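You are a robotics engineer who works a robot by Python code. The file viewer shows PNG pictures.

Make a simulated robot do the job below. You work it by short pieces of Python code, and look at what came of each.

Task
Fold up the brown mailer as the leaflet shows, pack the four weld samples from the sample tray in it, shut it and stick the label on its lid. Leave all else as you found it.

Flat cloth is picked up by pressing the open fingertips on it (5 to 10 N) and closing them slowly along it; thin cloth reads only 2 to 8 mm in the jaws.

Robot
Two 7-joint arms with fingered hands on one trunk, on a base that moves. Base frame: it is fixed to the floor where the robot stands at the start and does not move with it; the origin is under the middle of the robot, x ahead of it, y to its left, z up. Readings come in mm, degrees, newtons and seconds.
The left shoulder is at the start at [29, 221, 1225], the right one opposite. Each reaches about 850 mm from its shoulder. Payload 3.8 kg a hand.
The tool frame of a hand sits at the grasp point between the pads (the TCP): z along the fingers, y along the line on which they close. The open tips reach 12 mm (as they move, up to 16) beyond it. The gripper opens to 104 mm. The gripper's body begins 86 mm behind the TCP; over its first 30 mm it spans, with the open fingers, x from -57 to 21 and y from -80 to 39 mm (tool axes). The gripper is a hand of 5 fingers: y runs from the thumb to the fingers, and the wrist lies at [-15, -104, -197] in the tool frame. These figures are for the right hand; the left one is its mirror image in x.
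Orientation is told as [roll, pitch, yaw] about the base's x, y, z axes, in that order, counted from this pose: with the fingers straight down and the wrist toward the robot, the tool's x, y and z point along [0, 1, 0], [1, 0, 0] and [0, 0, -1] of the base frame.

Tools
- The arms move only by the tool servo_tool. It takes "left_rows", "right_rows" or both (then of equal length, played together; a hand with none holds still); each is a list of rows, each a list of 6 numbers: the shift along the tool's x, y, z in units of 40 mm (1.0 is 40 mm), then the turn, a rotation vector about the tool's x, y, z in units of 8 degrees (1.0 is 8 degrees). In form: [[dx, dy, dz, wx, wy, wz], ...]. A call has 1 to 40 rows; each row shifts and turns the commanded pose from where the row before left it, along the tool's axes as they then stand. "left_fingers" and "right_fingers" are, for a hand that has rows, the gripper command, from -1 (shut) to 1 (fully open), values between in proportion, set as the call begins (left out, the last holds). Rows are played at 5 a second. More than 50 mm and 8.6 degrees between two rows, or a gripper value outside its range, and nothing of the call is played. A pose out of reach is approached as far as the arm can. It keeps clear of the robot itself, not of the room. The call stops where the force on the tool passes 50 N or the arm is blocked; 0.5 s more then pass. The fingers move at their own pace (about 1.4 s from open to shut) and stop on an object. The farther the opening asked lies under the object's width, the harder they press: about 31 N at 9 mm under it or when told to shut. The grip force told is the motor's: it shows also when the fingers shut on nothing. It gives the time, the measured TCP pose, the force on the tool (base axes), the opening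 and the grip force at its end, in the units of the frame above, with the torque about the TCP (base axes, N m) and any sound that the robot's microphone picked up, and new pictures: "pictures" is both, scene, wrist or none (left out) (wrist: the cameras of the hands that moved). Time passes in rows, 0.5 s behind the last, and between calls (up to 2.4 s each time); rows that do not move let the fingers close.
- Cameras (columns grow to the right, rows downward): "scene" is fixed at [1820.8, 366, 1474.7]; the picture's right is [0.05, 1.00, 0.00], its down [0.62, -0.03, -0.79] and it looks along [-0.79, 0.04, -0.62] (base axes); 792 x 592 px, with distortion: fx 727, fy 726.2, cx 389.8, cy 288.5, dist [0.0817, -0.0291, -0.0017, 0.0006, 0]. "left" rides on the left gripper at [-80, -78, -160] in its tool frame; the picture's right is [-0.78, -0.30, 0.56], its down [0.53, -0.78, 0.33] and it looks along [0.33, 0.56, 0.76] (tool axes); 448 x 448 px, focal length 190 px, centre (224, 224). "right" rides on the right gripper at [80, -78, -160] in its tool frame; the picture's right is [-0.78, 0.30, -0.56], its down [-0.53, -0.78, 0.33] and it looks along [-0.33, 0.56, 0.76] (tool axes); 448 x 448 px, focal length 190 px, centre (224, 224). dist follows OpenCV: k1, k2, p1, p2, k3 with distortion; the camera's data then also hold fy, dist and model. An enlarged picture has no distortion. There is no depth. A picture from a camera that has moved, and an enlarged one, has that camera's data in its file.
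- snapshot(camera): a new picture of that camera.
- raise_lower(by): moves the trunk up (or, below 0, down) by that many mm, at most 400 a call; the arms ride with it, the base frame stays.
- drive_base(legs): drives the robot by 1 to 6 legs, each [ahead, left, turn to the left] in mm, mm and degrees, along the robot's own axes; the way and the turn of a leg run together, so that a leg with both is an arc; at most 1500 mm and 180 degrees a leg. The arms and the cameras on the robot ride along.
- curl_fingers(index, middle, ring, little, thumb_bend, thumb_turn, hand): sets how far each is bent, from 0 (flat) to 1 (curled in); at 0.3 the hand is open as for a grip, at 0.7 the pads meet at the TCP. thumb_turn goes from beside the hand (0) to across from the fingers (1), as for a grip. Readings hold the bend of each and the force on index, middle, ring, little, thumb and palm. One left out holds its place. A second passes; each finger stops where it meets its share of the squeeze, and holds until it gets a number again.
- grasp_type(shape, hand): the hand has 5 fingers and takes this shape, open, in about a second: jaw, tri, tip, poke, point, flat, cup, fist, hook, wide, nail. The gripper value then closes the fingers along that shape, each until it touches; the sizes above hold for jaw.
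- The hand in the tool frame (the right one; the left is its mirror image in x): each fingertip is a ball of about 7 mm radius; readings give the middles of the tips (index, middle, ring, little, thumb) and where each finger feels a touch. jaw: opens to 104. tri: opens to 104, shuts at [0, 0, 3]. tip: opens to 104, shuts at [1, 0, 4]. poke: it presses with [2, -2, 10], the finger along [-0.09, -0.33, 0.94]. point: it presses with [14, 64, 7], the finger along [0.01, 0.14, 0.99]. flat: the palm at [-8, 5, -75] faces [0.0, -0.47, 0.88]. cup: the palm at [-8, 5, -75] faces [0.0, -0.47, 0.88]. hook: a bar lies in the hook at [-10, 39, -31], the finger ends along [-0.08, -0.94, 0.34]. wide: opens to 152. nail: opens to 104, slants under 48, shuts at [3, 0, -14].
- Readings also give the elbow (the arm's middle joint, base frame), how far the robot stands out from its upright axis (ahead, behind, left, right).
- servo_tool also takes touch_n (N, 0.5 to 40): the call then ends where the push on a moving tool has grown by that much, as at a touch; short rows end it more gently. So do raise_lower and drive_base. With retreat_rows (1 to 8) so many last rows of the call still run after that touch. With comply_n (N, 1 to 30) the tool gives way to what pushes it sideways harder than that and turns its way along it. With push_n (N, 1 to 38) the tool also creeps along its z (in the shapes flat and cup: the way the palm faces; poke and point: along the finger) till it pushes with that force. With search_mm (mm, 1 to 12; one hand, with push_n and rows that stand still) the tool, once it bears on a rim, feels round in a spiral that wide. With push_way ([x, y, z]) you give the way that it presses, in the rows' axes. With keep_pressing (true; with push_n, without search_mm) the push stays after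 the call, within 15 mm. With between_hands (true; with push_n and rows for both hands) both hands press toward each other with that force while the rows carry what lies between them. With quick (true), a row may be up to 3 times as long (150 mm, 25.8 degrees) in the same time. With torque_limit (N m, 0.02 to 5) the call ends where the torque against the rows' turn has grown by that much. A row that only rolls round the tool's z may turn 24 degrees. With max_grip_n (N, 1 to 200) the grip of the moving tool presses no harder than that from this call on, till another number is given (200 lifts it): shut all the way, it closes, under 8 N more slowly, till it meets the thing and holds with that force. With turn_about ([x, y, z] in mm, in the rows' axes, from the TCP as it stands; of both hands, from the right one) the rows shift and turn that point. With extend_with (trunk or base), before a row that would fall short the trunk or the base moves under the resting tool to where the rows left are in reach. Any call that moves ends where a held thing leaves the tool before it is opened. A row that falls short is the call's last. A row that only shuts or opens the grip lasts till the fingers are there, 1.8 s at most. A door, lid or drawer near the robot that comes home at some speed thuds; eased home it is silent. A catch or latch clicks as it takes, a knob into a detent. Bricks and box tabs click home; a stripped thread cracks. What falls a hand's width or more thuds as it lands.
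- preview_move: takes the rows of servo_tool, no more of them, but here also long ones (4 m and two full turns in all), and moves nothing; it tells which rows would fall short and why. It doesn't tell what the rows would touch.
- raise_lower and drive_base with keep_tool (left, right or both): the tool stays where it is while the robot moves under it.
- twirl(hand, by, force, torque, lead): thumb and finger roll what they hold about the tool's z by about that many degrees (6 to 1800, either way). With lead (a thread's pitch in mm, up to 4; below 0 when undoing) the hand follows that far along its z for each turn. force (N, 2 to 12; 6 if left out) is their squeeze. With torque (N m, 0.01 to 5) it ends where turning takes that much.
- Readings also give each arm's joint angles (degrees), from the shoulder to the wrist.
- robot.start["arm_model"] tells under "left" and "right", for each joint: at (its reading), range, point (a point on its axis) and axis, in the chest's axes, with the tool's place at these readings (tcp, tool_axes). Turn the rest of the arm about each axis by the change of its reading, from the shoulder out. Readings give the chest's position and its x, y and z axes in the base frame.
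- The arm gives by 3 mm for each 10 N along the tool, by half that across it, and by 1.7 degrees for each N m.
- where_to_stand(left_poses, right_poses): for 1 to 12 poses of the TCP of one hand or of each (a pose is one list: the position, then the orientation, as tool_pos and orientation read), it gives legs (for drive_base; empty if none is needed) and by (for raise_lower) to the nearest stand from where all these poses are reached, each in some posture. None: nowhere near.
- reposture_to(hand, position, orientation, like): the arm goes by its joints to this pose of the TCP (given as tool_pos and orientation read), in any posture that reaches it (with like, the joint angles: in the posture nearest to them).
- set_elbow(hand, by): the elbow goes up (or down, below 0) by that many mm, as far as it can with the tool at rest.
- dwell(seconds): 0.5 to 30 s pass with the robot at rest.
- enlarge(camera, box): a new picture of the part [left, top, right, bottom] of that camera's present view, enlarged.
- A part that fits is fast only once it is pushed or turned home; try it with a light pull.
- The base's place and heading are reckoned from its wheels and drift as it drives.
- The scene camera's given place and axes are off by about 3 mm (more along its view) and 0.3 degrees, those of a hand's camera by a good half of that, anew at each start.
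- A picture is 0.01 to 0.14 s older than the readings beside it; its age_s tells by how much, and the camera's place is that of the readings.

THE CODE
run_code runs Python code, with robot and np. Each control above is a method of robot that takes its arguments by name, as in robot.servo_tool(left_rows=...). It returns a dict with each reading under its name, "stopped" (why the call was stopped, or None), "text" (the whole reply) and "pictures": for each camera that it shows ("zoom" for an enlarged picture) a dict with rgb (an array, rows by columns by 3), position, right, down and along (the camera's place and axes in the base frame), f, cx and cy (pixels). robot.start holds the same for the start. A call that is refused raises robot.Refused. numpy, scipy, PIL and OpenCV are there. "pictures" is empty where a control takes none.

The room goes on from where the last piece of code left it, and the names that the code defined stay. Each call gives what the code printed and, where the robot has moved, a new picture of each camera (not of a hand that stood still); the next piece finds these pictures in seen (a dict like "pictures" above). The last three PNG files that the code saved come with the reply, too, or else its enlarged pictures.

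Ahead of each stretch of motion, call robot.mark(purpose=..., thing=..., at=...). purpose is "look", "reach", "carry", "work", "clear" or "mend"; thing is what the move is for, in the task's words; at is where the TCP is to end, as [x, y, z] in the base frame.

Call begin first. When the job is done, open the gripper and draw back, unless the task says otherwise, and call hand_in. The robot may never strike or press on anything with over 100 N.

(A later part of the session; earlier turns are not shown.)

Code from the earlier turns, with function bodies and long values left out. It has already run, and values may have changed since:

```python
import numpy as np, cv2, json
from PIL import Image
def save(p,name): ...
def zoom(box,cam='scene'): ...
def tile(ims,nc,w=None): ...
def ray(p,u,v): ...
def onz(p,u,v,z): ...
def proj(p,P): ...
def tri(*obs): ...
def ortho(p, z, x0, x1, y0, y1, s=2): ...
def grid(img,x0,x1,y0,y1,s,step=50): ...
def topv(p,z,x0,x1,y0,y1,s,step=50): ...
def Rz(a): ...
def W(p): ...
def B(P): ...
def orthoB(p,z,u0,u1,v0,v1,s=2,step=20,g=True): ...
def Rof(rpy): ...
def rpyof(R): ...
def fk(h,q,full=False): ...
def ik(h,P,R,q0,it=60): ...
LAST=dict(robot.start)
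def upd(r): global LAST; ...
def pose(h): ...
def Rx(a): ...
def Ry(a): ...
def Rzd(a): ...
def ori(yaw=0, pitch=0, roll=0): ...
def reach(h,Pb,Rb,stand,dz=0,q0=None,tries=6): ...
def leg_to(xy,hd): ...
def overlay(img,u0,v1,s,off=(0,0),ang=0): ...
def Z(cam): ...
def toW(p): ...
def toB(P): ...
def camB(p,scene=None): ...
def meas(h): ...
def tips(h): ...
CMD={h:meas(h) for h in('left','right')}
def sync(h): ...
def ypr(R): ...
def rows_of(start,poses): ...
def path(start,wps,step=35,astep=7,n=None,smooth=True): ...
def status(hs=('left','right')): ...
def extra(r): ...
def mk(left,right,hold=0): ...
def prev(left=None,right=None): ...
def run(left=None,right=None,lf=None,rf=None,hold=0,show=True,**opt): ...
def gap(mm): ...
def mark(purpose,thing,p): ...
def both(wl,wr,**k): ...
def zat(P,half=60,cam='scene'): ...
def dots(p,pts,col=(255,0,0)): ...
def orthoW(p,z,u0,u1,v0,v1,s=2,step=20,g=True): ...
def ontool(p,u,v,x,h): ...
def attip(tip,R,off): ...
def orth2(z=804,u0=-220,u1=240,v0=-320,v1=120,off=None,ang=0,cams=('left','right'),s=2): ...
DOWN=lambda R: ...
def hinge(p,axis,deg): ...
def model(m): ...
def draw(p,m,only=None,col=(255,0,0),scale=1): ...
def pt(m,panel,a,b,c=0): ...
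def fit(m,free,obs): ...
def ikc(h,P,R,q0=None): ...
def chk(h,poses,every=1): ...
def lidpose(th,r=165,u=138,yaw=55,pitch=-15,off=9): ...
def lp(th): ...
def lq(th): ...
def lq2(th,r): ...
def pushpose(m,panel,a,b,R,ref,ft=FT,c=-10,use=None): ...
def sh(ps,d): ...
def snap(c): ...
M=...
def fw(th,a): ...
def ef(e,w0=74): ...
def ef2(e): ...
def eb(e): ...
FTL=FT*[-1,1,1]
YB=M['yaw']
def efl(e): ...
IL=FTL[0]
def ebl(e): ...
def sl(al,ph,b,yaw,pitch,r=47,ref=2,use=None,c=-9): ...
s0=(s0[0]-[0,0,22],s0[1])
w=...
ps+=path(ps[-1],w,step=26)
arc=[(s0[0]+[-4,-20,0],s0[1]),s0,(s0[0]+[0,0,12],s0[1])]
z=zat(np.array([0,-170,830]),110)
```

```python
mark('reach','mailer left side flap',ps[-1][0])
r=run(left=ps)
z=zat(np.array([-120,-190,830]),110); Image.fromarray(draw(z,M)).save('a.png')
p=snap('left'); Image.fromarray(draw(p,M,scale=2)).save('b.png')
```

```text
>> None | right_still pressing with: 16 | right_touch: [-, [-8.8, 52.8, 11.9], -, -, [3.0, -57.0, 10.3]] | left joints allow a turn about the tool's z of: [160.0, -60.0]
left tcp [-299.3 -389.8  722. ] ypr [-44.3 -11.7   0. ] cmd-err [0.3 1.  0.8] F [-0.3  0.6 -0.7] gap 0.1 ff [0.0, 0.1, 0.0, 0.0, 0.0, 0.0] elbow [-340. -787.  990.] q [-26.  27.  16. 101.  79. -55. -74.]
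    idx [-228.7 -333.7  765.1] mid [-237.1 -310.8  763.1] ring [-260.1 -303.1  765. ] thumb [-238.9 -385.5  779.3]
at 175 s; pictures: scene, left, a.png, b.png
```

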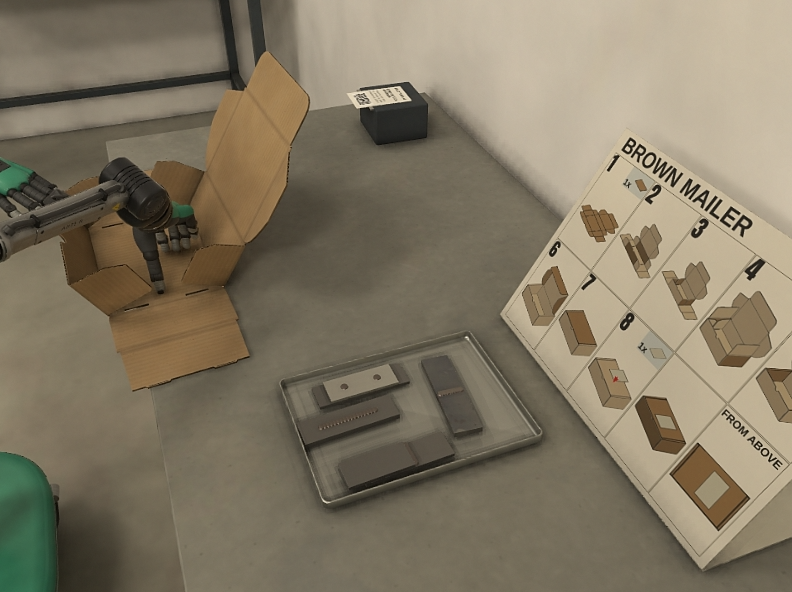

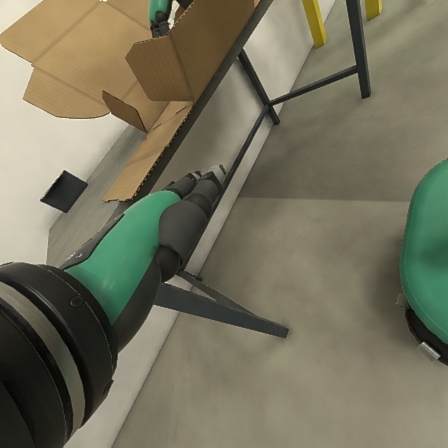

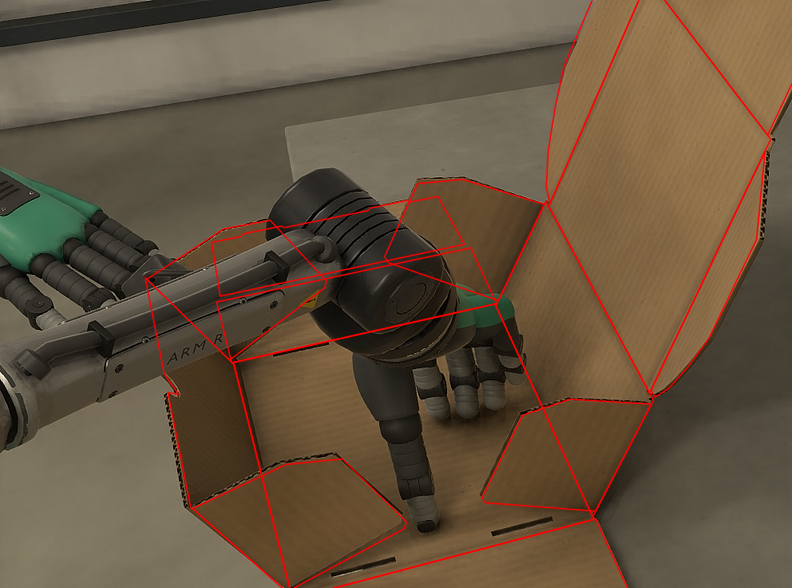

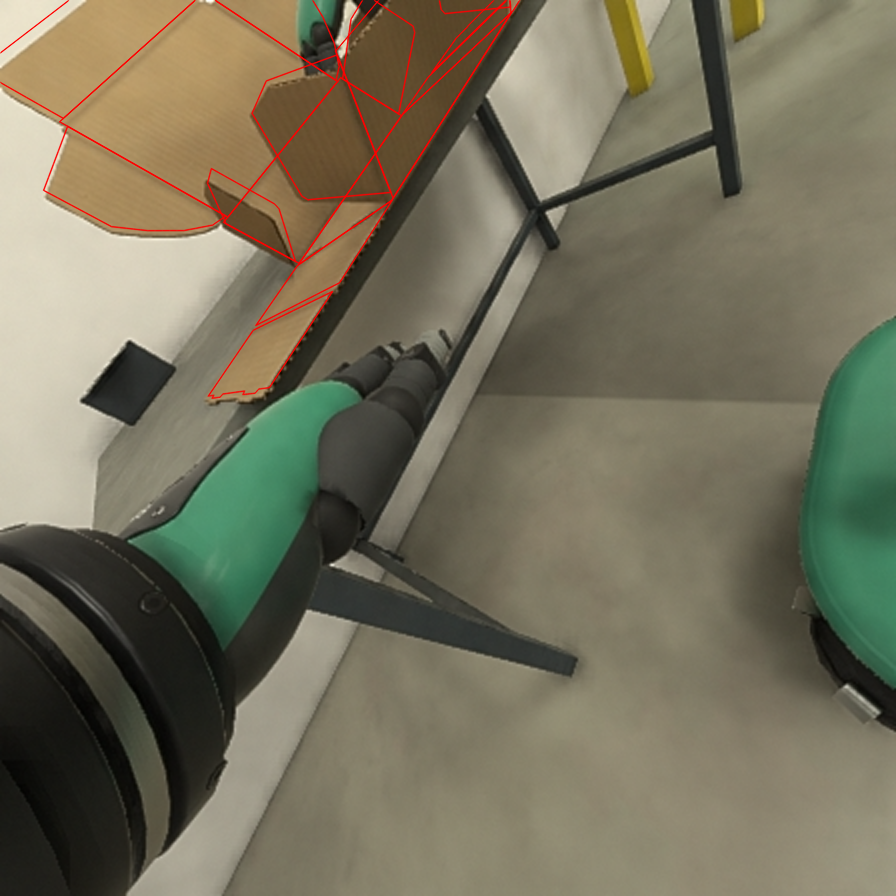

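```python
mark('work','mailer left side flap',arc[-1][0])
r=run(left=arc)
M['sL']=88
z=zat(np.array([-120,-190,850]),110); Image.fromarray(draw(z,M)).save('a.png')
p=snap('left'); Image.fromarray(draw(p,M,scale=2)).save('b.png')
p=snap('right'); Image.fromarray(draw(p,M,scale=2)).save('c.png')
```

```text
>> None | left_touch: [-, [6.6, 113.5, -19.6], -, -, -] | right_still pressing with: 16 | right_touch: [-, [-7.3, 53.2, 12.3], -, -, [3.9, -57.6, 10.0]] | left joints allow a turn about the tool's z of: [110.0, -160.0]
left tcp [-211.5 -232.   888.6] ypr [-82.3 -16.   -0.1] cmd-err [0.6 1.8 0.4] F [-2.2  0.1  0.3] gap 96.0 ff [0.0, 1.1, 0.0, 0.1, 0.0, 0.0] elbow [-364. -562. 1012.] q [ 26.  34. -10.  82.  88. -88. -75.]
    idx [-125.  -232.2  938.7] mid [-117.  -208.   936.3] ring [-130.6 -188.2  938.2] thumb [-165.7 -266.4  949.2]
at 179 s; pictures: scene, left, a.png, b.png, c.png
```

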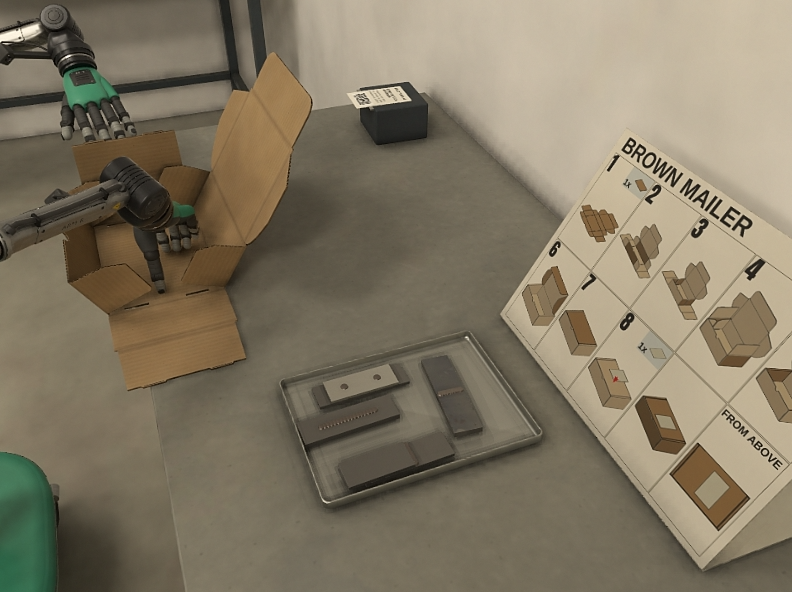

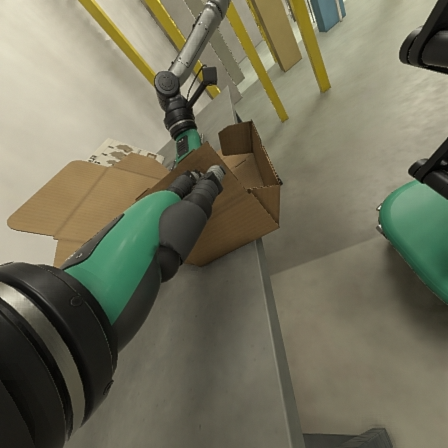

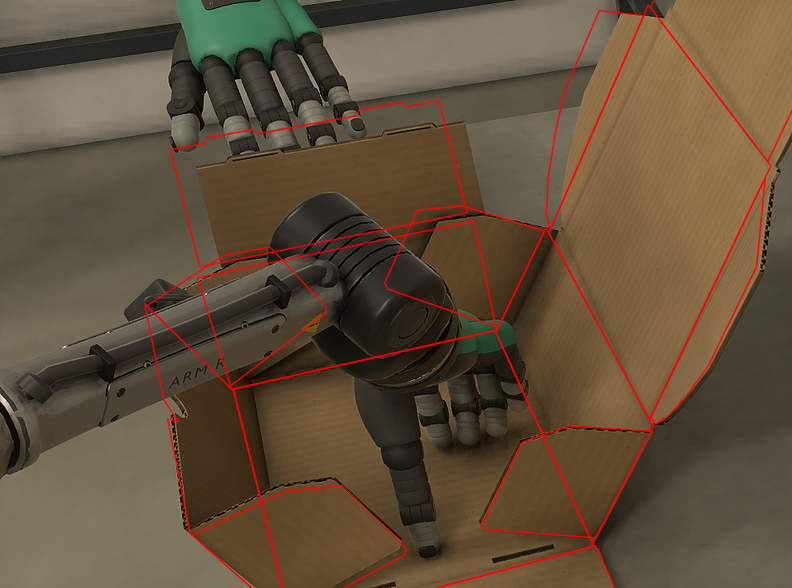

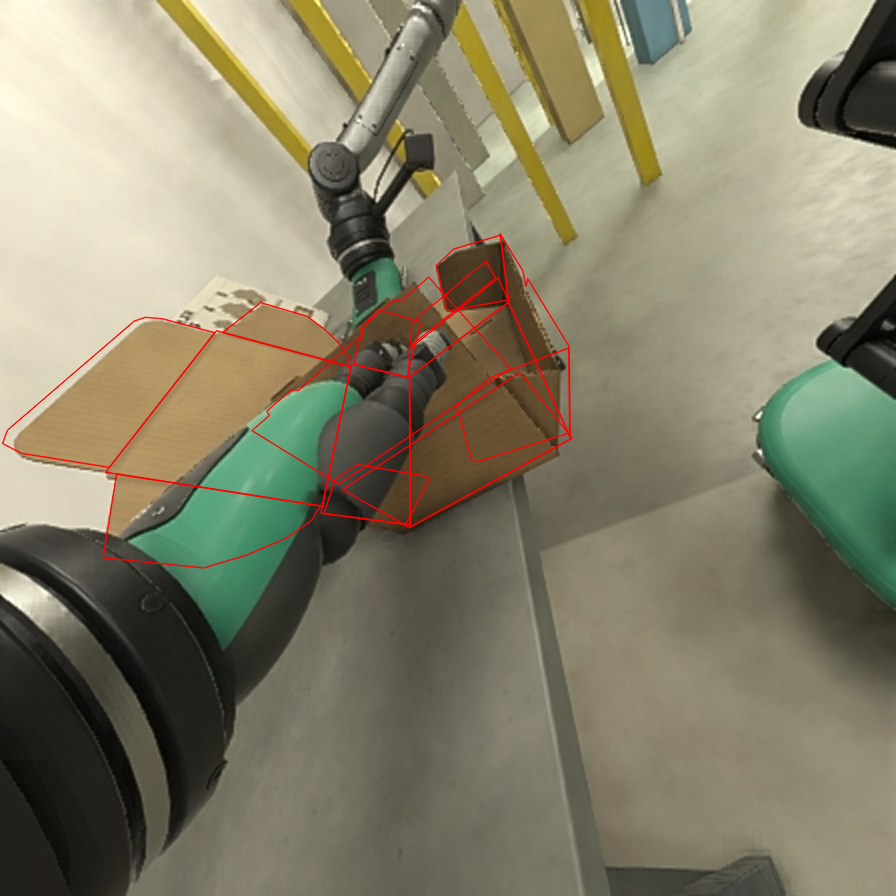

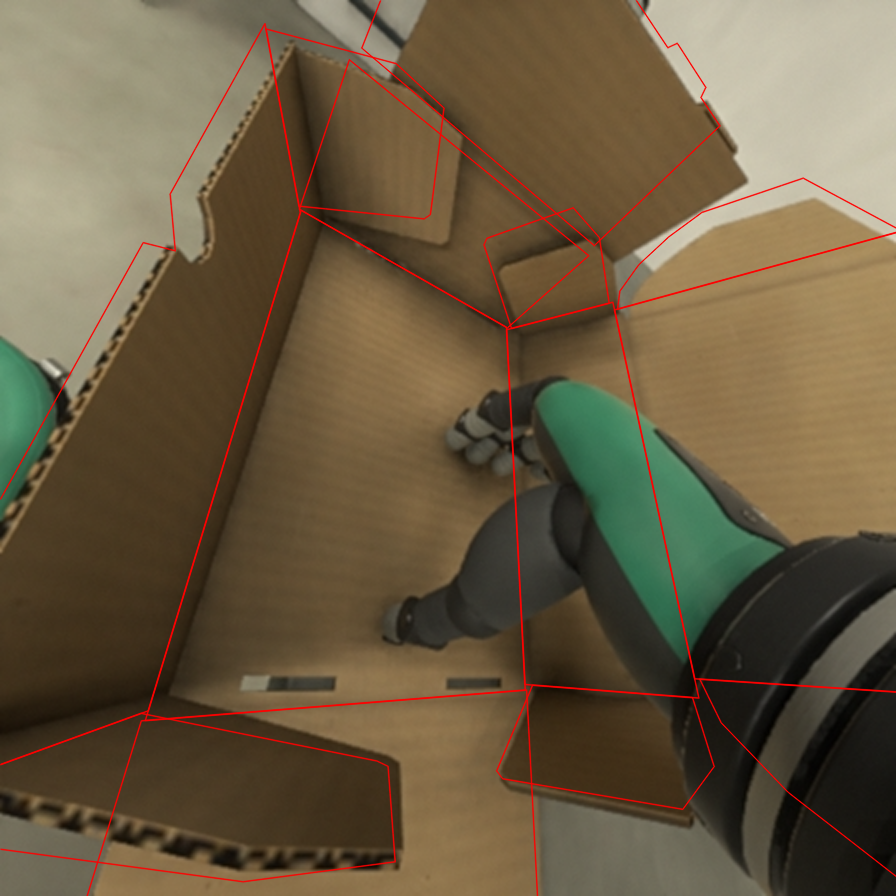

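```python
pr=snap('right'); pl=snap('left'); zs=z
obs=[(pr,'base',118,-60,121,341.5),(pr,'base',118,-27,167.3,341.5),(pr,'base',118,27,223.3,341.5),(pr,'base',118,60,250.3,341.5),
 (pr,'base',-121,-79.5,161,110),(pr,'front',-121.5,-159,145.5,22),(pr,'efL',-197.5,-141,231,69),(pr,'efL',-197.5,-88,223,121),
 (pr,'iL',-283,76,374,91),(zs,'iL',-283,-76,197,167),(zs,'iL',-283,76,466,123),(pl,'base',-124,-82,279,227),(pl,'sL',-202,-82,249,190),(pl,'iL',-283,-76,207.5,141.5),
 (pr,'ebL',-197.5,88,255,160),(pr,'ebL',-197.5,141,250,134),(zs,'lid',114,160,654,421),(zs,'back',-121.5,160,558,232),(pr,'ebR',197.5,141,251,392),(pr,'efR',197.5,-141,200,431),(pr,'efR',197.5,-88,200,381)]
M=fit(M,['u','v','yaw','front','back','efL','ebL','sL','iL','efR','ebR'],obs)
zs2=zat(np.array([0,-170,850]),130)
Image.fromarray(draw(zs2,M)).save('a.png')
Image.fromarray(draw(pl,M,scale=2)).save('b.png')
Image.fromarray(draw(pr,M,scale=2)).save('c.png')
```

```text
{'u': 0.8, 'v': -181.8, 'yaw': 0.9, 'front': 61.6, 'back': 81.7, 'efL': 97.8, 'ebL': 114.3, 'sL': 92.0, 'iL': 11.3, 'efR': 80.5, 'ebR': 81.4} res mm [  0.3   1.9  -0.5   1.9   0.1   1.9   0.    1.8   3.5   3.5   1.8   1.8
   0.1   0.2   1.8   0.4  -0.5   2.    3.7  -0.9   5.5  -1.8  -5.2  -4.7
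  -1.1   2.5  -7.1  -2.5 -23.7  -0.6  16.6   1.  -32.3  -1.6 -23.4  -7.5
  24.   -2.7  -2.   -2.   -1.    2.7]
at 179 s; pictures: a.png, b.png, c.png
```

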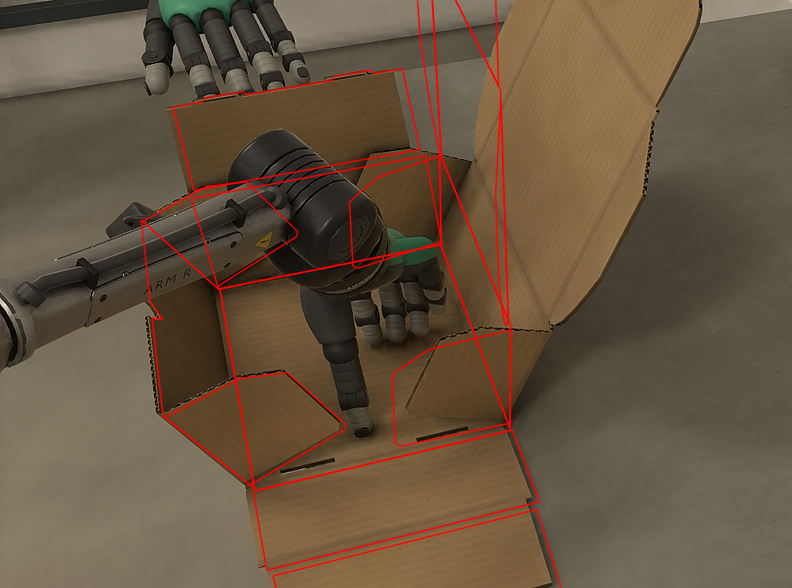

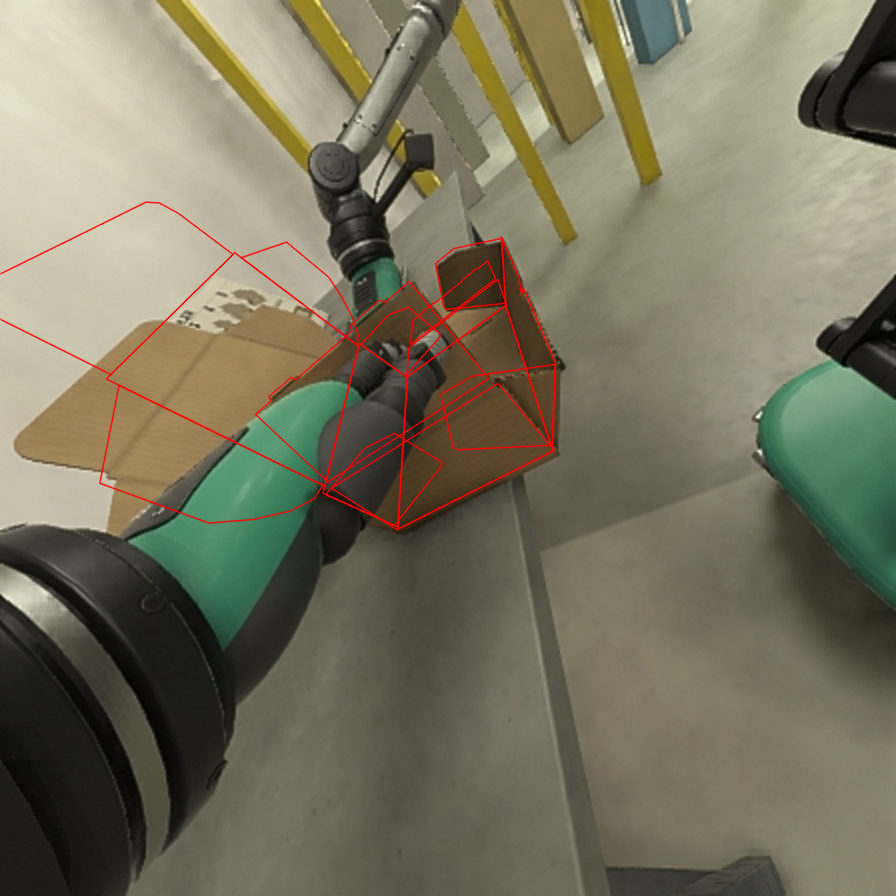

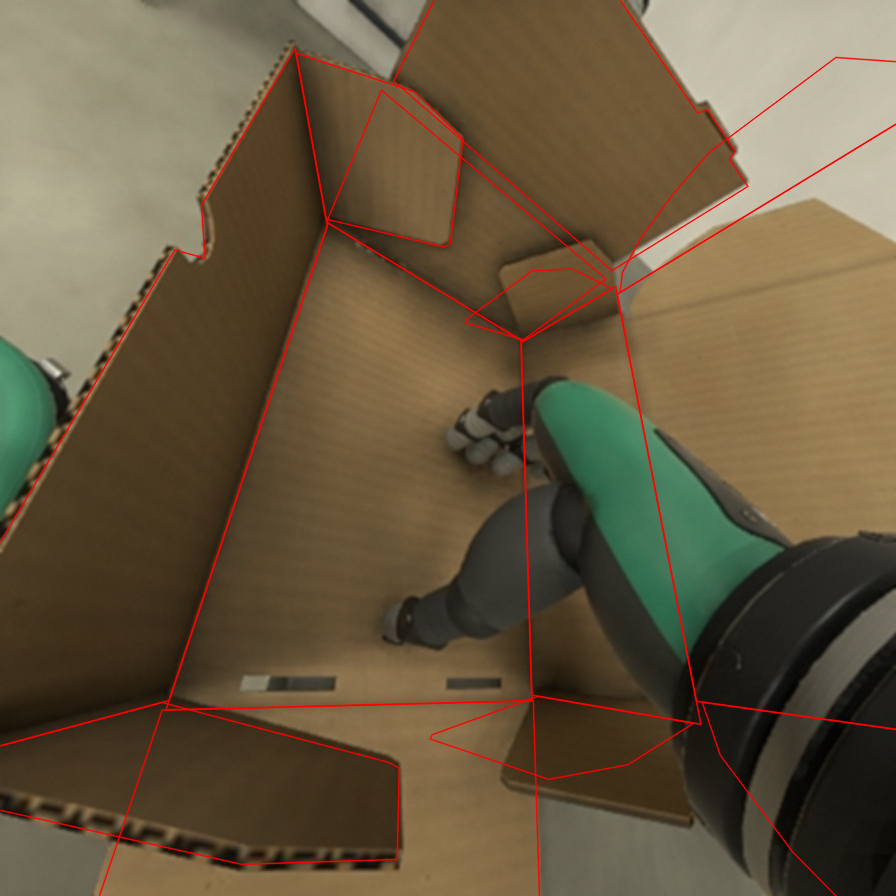

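```python
obs=obs[:14]+[(pr,'ebL',-197.5,88,250,134),(pr,'ebL',-197.5,141,296,120),(zs,'lid',114,160,654,421),(zs,'back',-121.5,160,558,232),(pr,'ebR',197.5,88,251,391),(pr,'ebR',197.5,141,346,412),(pr,'efR',197.5,-141,200,431),(pr,'efR',197.5,-88,200,381)]
M['back']=57
M=fit(M,['u','v','yaw','front','back','efL','ebL','sL','iL','efR','ebR','z'],obs)
Image.fromarray(draw(zs2,M)).save('a.png')
Image.fromarray(draw(pl,M,scale=2)).save('b.png')
Image.fromarray(draw(pr,M,scale=2)).save('c.png')
```

```text
{'u': -1.0, 'v': -183.2, 'yaw': 1.4, 'front': 62.9, 'back': 58.0, 'efL': 97.5, 'ebL': 97.4, 'sL': 92.4, 'iL': 11.1, 'efR': 78.9, 'ebR': 73.0, 'z': 802.6} res mm [ 0.4 -0.4 -0.6 -0.7 -0.2 -1.  -0.4 -1.2  1.4  1.9  0.7 -0.3 -1.1 -0.
 -0.1 -0.4 -2.8 -0.3  1.1 -0.1  2.8 -1.7 -1.3 -5.1  3.   1.1 -3.2 -4.5
 -0.2  0.2 -2.4  0.2  2.   0.1  4.7 -3.8  2.2  1.6 -3.5 -0.9 -0.4 -1.8
 -1.9  2.7]
at 179 s; pictures: a.png, b.png, c.png
```

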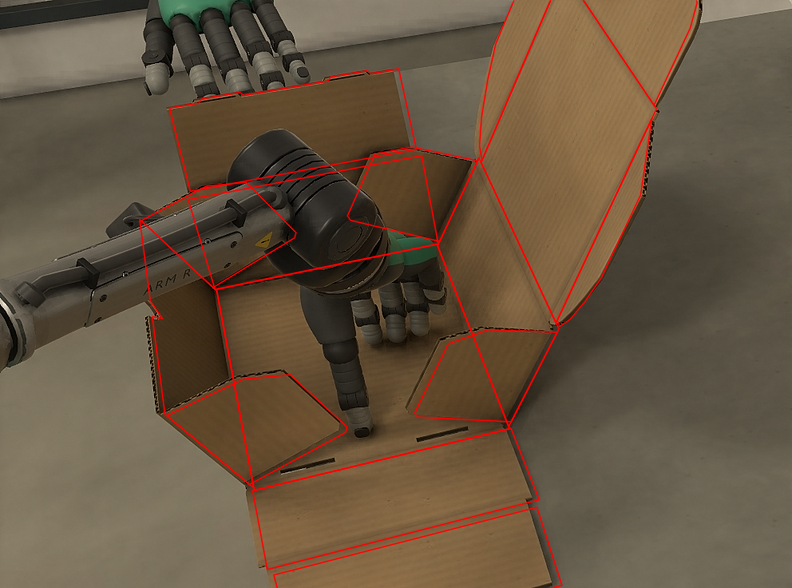

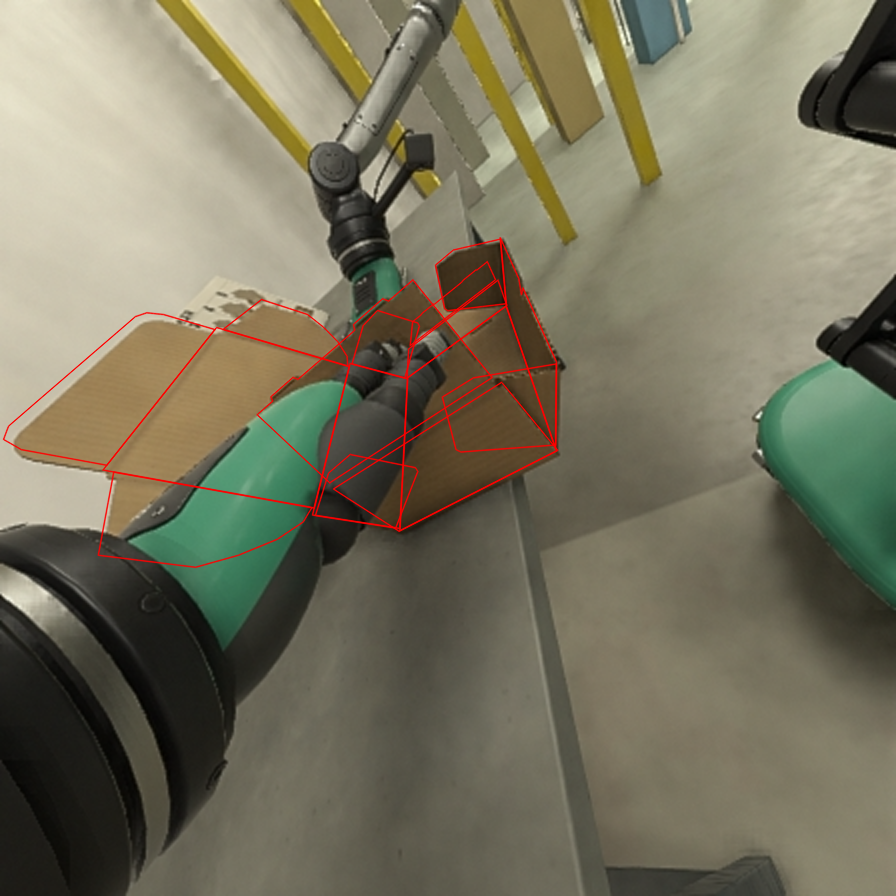

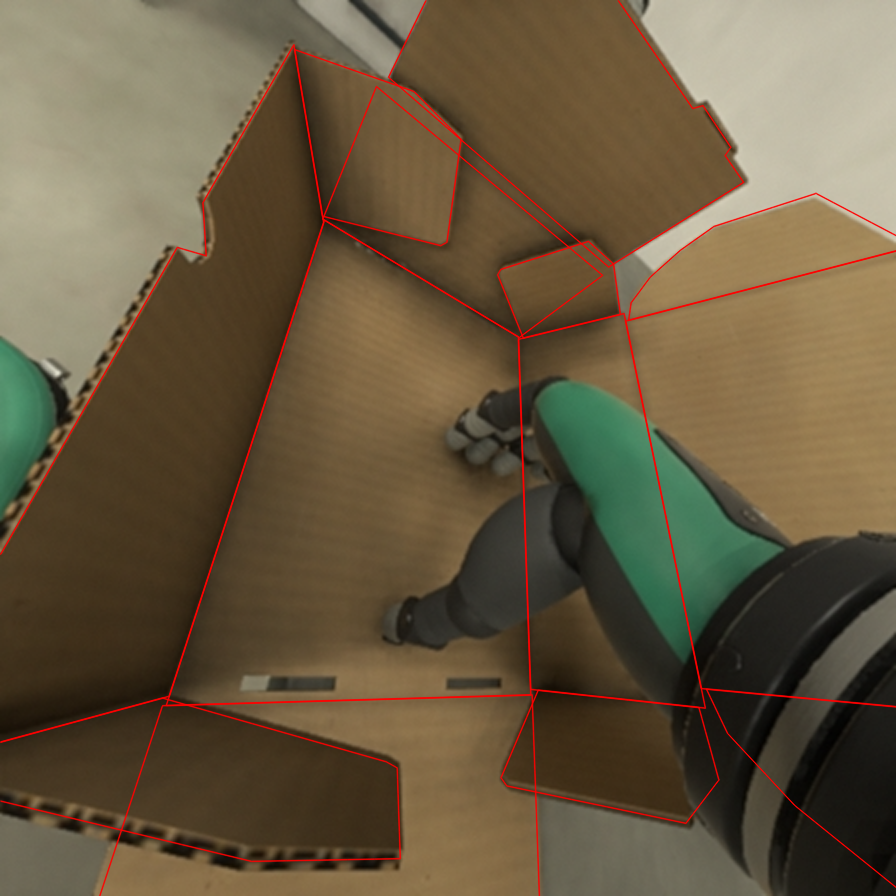

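```python
def BX(p,m=None):
    m=m or M; return Rzd(m['yaw']).T@(np.array(p,float)-[m['u'],m['v'],m['z']])
def XB(p,m=None):
    m=m or M; return Rzd(m['yaw'])@np.array(p,float)+[m['u'],m['v'],m['z']]
def idxtip(b,left=True):
    B=[0,0.14,0.3,0.5,0.7]; y=np.interp(b,B,[96,83,58,33,7]); z=np.interp(b,B,[-25,-15,3,8,4]); x=np.interp(b,[0,0.3],[12,6])
    return np.array([-x if left else x,y,z])
def sl2(al,ph,b=-56,yaw=-20,pitch=-30,r=45,roll=0,use=(1,2,3),c=-9):
    return pushpose({**M,'sL':al,'iL':ph},'iL',-208.5-r,b,ori(M['yaw']+yaw,pitch,roll),1,ft=FTL,use=use,c=c)
print(FTL)
seq=[(58,6),(75,8),(90,10),(90,30),(90,45),(90,60),(90,75),(90,90),(90,100)]
L=[sl2(*a) for a in seq]
for a,(P,R) in zip(seq,L):
    print(a,'tcp',BX(P).round(),'mid',BX(P+R@FTL[1]).round(),'i.62',BX(P+R@idxtip(.62)).round(),'i.32',BX(P+R@idxtip(.32)).round(),'ring',BX(P+R@FTL[2]).round())
chk('left',L)
# right pinch
def earpose(back,s=48,b=13,back0=58,yaw=90):
    T0=model({**M,'back':back0,'ebR':90})[1]['ebR']; T=model({**M,'back':back,'ebR':90})[1]['ebR']
    return ((T@np.array([121.5+s,81+b,0,1.]))[:3], T[:3,:3]@T0[:3,:3].T@ori(M['yaw']+yaw,0))
Rr=[earpose(b) for b in (58,70,80,85,88)]
JS=np.array([[6,8.5,4],[-11,8.5,4],[-27,9,0],[-42,10,-12],[0,-9,3]])
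for P,R in Rr: print(BX(P).round(1),[BX(P+R@j).round().tolist() for j in JS])
chk('right',Rr)
```

```text
[[-12.2  95.9 -24.7]
 [ 10.2 106.6 -20.1]
 [ 32.7  97.4 -24.1]
 [ 55.2  75.2 -36. ]]
(58, 6) tcp [-215. -137.   38.] mid [-196.  -56.  108.] i.62 [-203. -122.   41.] i.32 [-192.  -92.   62.] ring [-221.  -58.  107.]
(75, 8) tcp [-178. -137.   55.] mid [-160.  -56.  125.] i.62 [-167. -122.   58.] i.32 [-156.  -92.   79.] ring [-184.  -58.  124.]
(90, 10) tcp [-143. -137.   60.] mid [-124.  -56.  130.] i.62 [-131. -122.   63.] i.32 [-120.  -92.   84.] ring [-149.  -58.  129.]
(90, 30) tcp [-126. -137.   57.] mid [-108.  -56.  128.] i.62 [-114. -122.   61.] i.32 [-103.  -92.   82.] ring [-132.  -58.  127.]
(90, 45) tcp [-115. -137.   51.] mid [-96. -56. 122.] i.62 [-103. -122.   55.] i.32 [-92. -92.  76.] ring [-121.  -58.  121.]
(90, 60) tcp [-105. -137.   43.] mid [-86. -56. 114.] i.62 [ -93. -122.   47.] i.32 [-82. -92.  68.] ring [-111.  -58.  113.]
(90, 75) tcp [ -97. -137.   33.] mid [-79. -56. 103.] i.62 [ -86. -122.   37.] i.32 [-75. -92.  58.] ring [-103.  -58.  102.]
(90, 90) tcp [ -93. -137.   23.] mid [-74. -56.  94.] i.62 [ -81. -122.   27.] i.32 [-70. -92.  48.] ring [-99. -58.  92.]
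(90, 100) tcp [ -90. -137.   24.] mid [-71. -56.  94.] i.62 [ -78. -122.   28.] i.32 [-67. -92.  48.] ring [-96. -58.  93.]
0 [-212. -325.  840.] [-30.  -0.  15. 127.  55. -41. -52.] 0.0 0.0 [-211. -820.  964.]
1 [-176. -324.  857.] [-30.  -3.   9. 131.  45. -41. -46.] 0.0 0.0 [-194. -823.  966.]
2 [-141. -323.  862.] [-31.  -5.   3. 132.  36. -39. -42.] 0.0 0.0 [-178. -825.  968.]
3 [-124. -323.  860.] [-31.  -6.   0. 132.  32. -38. -41.] 0.0 0.0 [-172. -826.  970.]
4 [-112. -323.  854.] [-31.  -7.  -2. 131.  30. -36. -40.] 0.0 0.0 [-168. -826.  970.]
5 [-102. -323.  846.] [-31.  -7.  -3. 129.  29. -34. -40.] 0.0 0.0 [-165. -826.  971.]
6 [ -95. -322.  835.] [-31.  -7.  -4. 127.  29. -32. -41.] 0.0 0.0 [-164. -826.  971.]
7 [ -91. -322.  825.] [-31.  -7.  -5. 125.  29. -30. -42.] 0.2 0.0 [-164. -825.  971.]
8 [ -87. -322.  826.] [-31.  -8.  -5. 125.  28. -30. -41.] 0.0 0.0 [-162. -825.  971.]
[121.5  47.2  36.5] [[113.0, 41.0, 32.0], [113.0, 58.0, 32.0], [112.0, 74.0, 36.0], [111.0, 89.0, 48.0], [130.0, 47.0, 33.0]]
[121.5  40.3  28.6] [[113.0, 35.0, 23.0], [113.0, 52.0, 27.0], [112.0, 67.0, 34.0], [112.0, 79.0, 49.0], [130.0, 41.0, 26.0]]
[121.5  36.   21.1] [[113.0, 32.0, 15.0], [113.0, 48.0, 22.0], [112.0, 61.0, 31.0], [111.0, 70.0, 48.0], [130.0, 37.0, 18.0]]
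[121.5  34.3  17.1] [[113.0, 31.0, 11.0], [113.0, 46.0, 19.0], [112.0, 58.0, 29.0], [111.0, 66.0, 47.0], [130.0, 36.0, 14.0]]
[121.5  33.5  14.7] [[113.0, 30.0, 8.0], [113.0, 45.0, 17.0], [112.0, 57.0, 28.0], [112.0, 64.0, 46.0], [130.0, 35.0, 12.0]]
0 [ 119. -133.  839.] [ 66.  22. -67.  47. 100. -70. -79.] 0.0 0.0 [ 319. -423. 1104.]
1 [ 119. -140.  831.] [ 60.  33. -68.  67.  95. -56. -76.] 0.0 0.0 [ 369. -453. 1089.]
2 [ 120. -144.  824.] [ 56.  39. -69.  77.  90. -45. -76.] 0.1 0.0 [ 395. -476. 1082.]
3 [ 120. -146.  820.] [ 54.  41. -69.  81.  86. -39. -76.] 0.0 0.0 [ 404. -486. 1079.]
4 [ 120. -147.  817.] [ 52.  42. -69.  83.  84. -36. -76.] 0.0 0.0 [ 409. -492. 1077.]
at 179 s; pictures: none, as the robot has not moved
```

```python
ts=np.linspace(0,1,11)[1:]
back_off=[sl2(np.interp(t,[0,.6,1],[90,64,58]),np.interp(t,[0,1],[10,5]),b=-24-32*t,yaw=-83.7+63.7*t,pitch=-16-14*t,r=50-5*t) for t in ts]
prev(left=back_off)
mark('reach','mailer left inner wall',back_off[-1][0])
r=upd(robot.curl_fingers(hand='left',index=0.62)); extra(r)
r=run(left=back_off)
print(np.round(LAST['left_fingertips'],1) if 'left_fingertips' in LAST else [k for k in LAST if 'left' in k])
M['sL']=58; M['iL']=5; M['efL']=85; M['ebL']=85
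zs=zat(np.array([0,-170,850]),130); pl=snap('left'); pr=snap('right')
Image.fromarray(draw(zs,M)).save('a.png');Image.fromarray(draw(pl,M,scale=2)).save('b.png');Image.fromarray(draw(pr,M,scale=2)).save('c.png')
```

```text
every row is in reach
left fingertips at the last pose, as now bent (base frame): [[727.0, -104.0, 910.0], [705.0, -92.0, 910.0], [683.0, -102.0, 910.0], [660.0, -127.0, 907.0], [755.0, -150.0, 909.0]]
  >> None | left_mean force: [-0.75, -0.45, -0.12] | left_touch: [-, [7.3, 118.7, -27.5], -, -, -] | right_mean force: [1.12, 0.01, 16.35] | right_still pressing with: 16 | right_touch: [-, [-8.0, 52.3, 12.2], -, -, [4.3, -57.2, 10.4]]
  >> None | right_still pressing with: 16 | right_touch: [-, [-8.4, 52.4, 11.6], -, -, [4.0, -55.9, 10.0]] | left joints allow a turn about the tool's z of: [270.0, -20.0]
left tcp [-213.8 -323.6  841.4] ypr [-18.6 -29.9  -0.2] cmd-err [-0.7  1.7  1.7] F [ 0.   0.7 -0.2] gap 57.7 ff [0.1, 0.2, 0.0, 0.0, 0.0, 0.0] elbow [-261. -823.  974.] q [-31.  10.  11. 126.  54. -34. -43.]
    idx [-202.5 -309.   846.8] mid [-198.4 -242.9  922.1] ring [-221.9 -245.3  910.1] thumb [-167.5 -312.7  910.7]
[[ -6.1  17.8   4. ]
 [ 11.  110.8 -29.4]
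 [ 32.5  96.3 -24. ]
 [ 55.4  75.  -35.6]
 [-40.6  56.3 -47.4]]
at 183 s; pictures: scene, left, a.png, b.png, c.png
```

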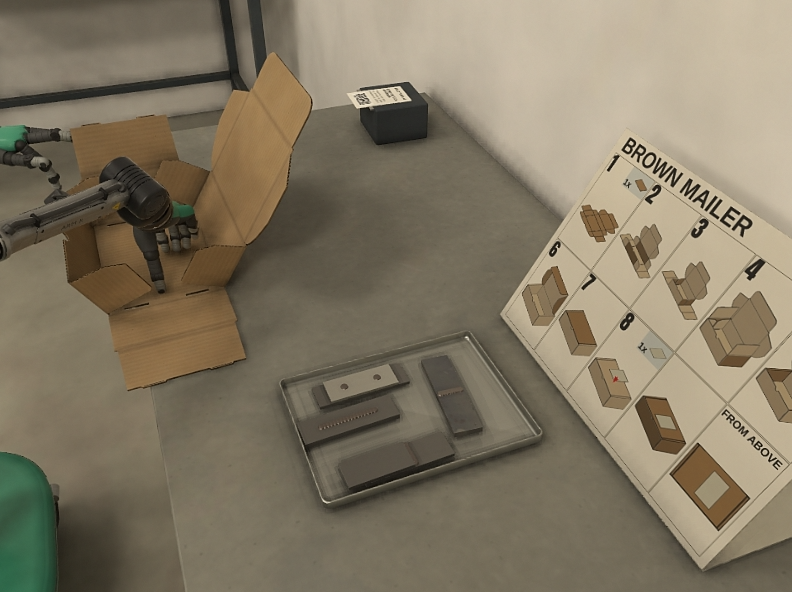

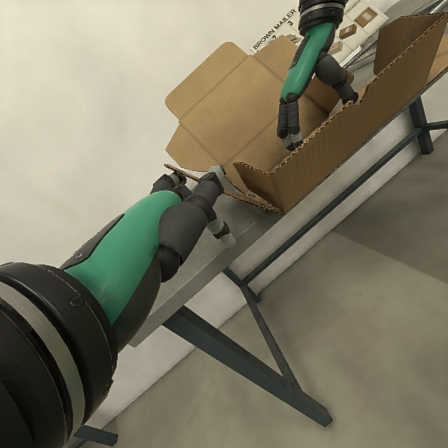

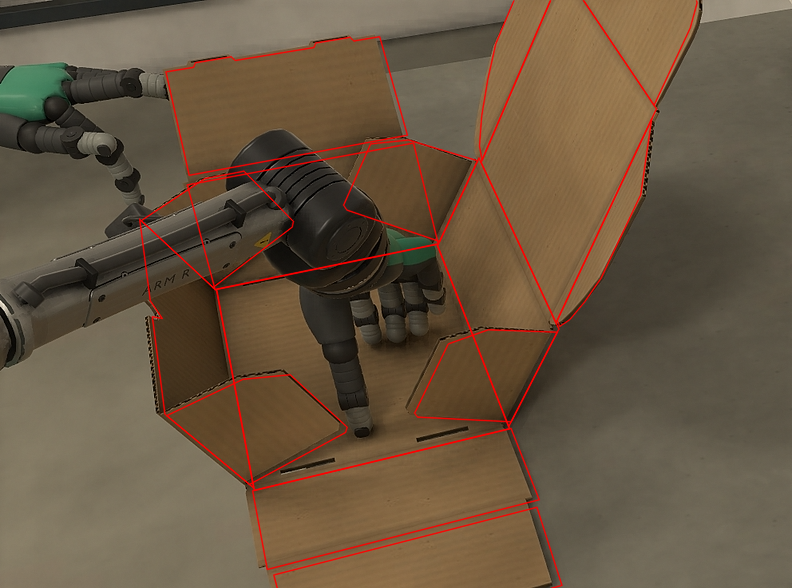

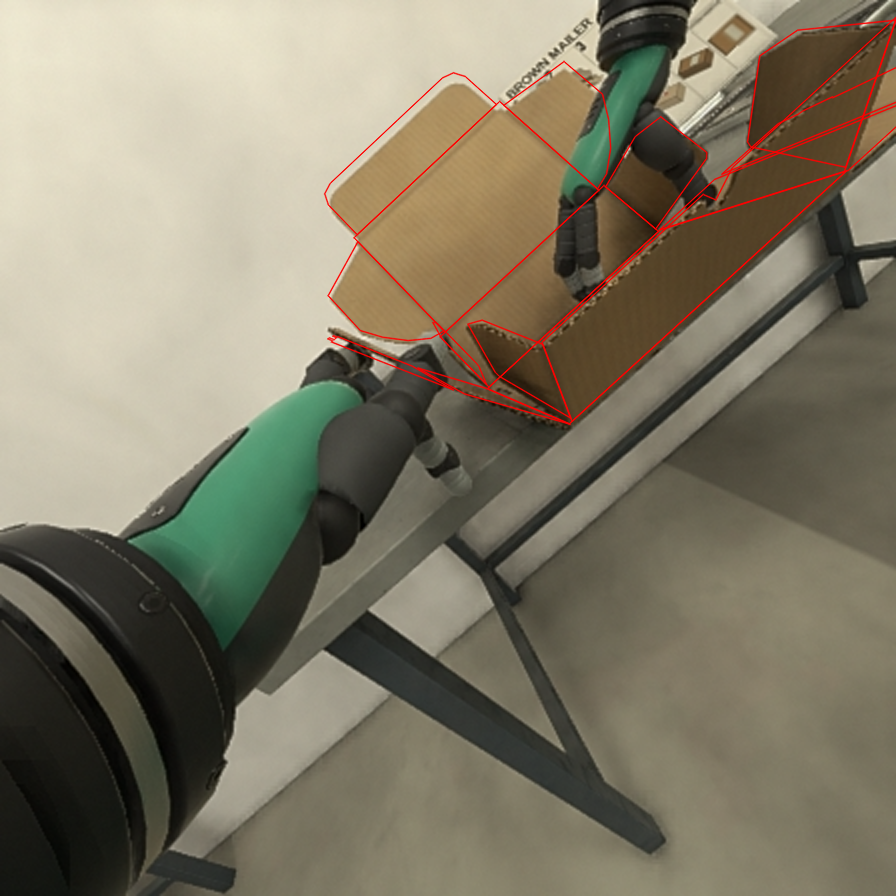

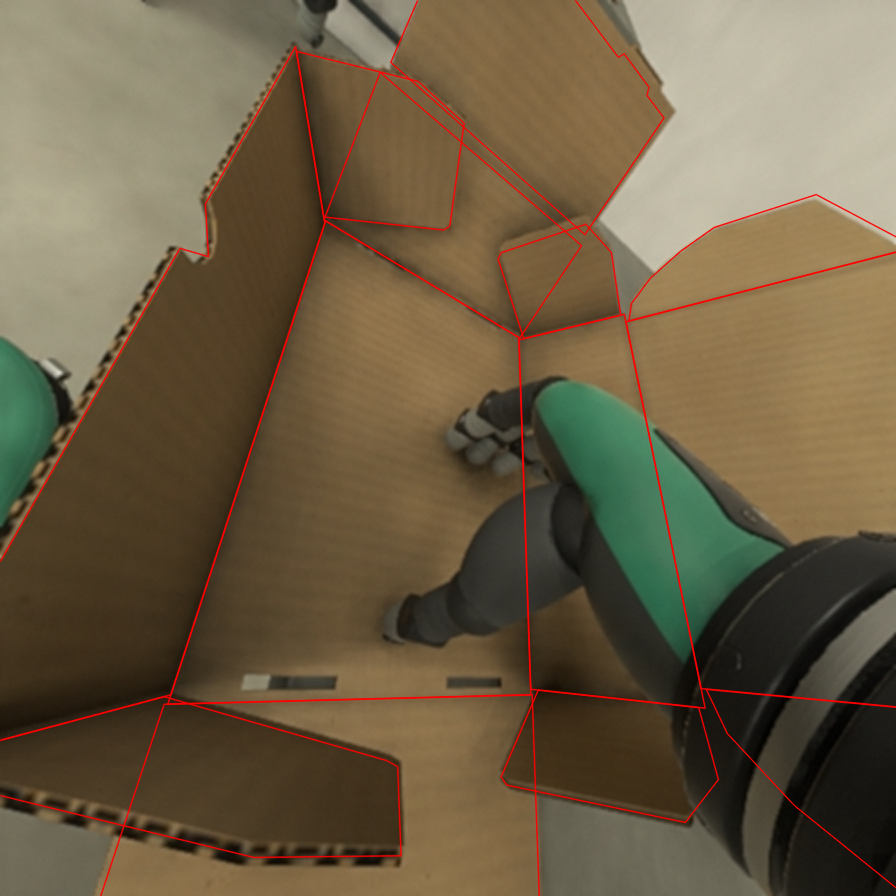

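```python
print([ (k,LAST[k]) for k in LAST if 'bend' in k])
M['sL']=60; M['iL']=6
R90=ori(M['yaw']+90,0)
P0,Rp=earpose(58)
ps=path(CMD['right'],[(XB([56,4,36]),ori(M['yaw']+80,0)),(XB([92,1,53]),R90),(XB([121.5,10,54]),R90),(P0,Rp)],step=25)
for P,R in ps: print(BX(P).round(),BX(P+R@[0,-48,2]).round())
mark('reach','mailer back-right ear',P0)
r=run(right=ps,rf=gap(72))
zs=zat(np.array([60,-170,850]),100); pl=snap('left'); pr=snap('right')
Image.fromarray(draw(zs,M)).save('a.png');Image.fromarray(draw(pl,M,scale=2)).save('b.png');Image.fromarray(draw(pr,M,scale=2)).save('c.png')
```

```text
[('left_bend', [0.62, 0.0, 0.0, 0.0, 0.73, 0.06]), ('right_bend', [0.36, 0.36, 0.36, 0.36, 0.36, 0.98])]
[52.  5. 30.] [99. -5. 28.]
[65.  3. 43.] [112.  -3.  41.]
[84.  1. 52.] [132.  -0.  50.]
[106.   3.  54.] [154.   3.  52.]
[122.  11.  54.] [170.  11.  52.]
[122.  25.  49.] [170.  25.  47.]
[121.  47.  36.] [170.  47.  34.]
  >> None | left_touch: [-, [7.5, 118.7, -26.8], -, -, -] | right joints allow a turn about the tool's z of: [190.0, -10.0]
right tcp [ 122.  -133.8  830.8] ypr [91.3 -0.5  0.3] cmd-err [ 2.7 -0.8 -8.3] F [-0.5  0.8 -0.5] gap 70.1 ff [0.0, 0.0, 0.1, 0.0, 0.1, 0.0] elbow [ 316. -423. 1098.] q [ 64.  22. -65.  45.  99. -70. -80.]
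    idx [  79.6 -140.7  828. ] mid [  79.4 -123.4  827.2] ring [  77.9 -106.8  830.6] thumb [ 165.5 -132.4  827.2]
at 185 s; pictures: scene, right, a.png, b.png, c.png
```

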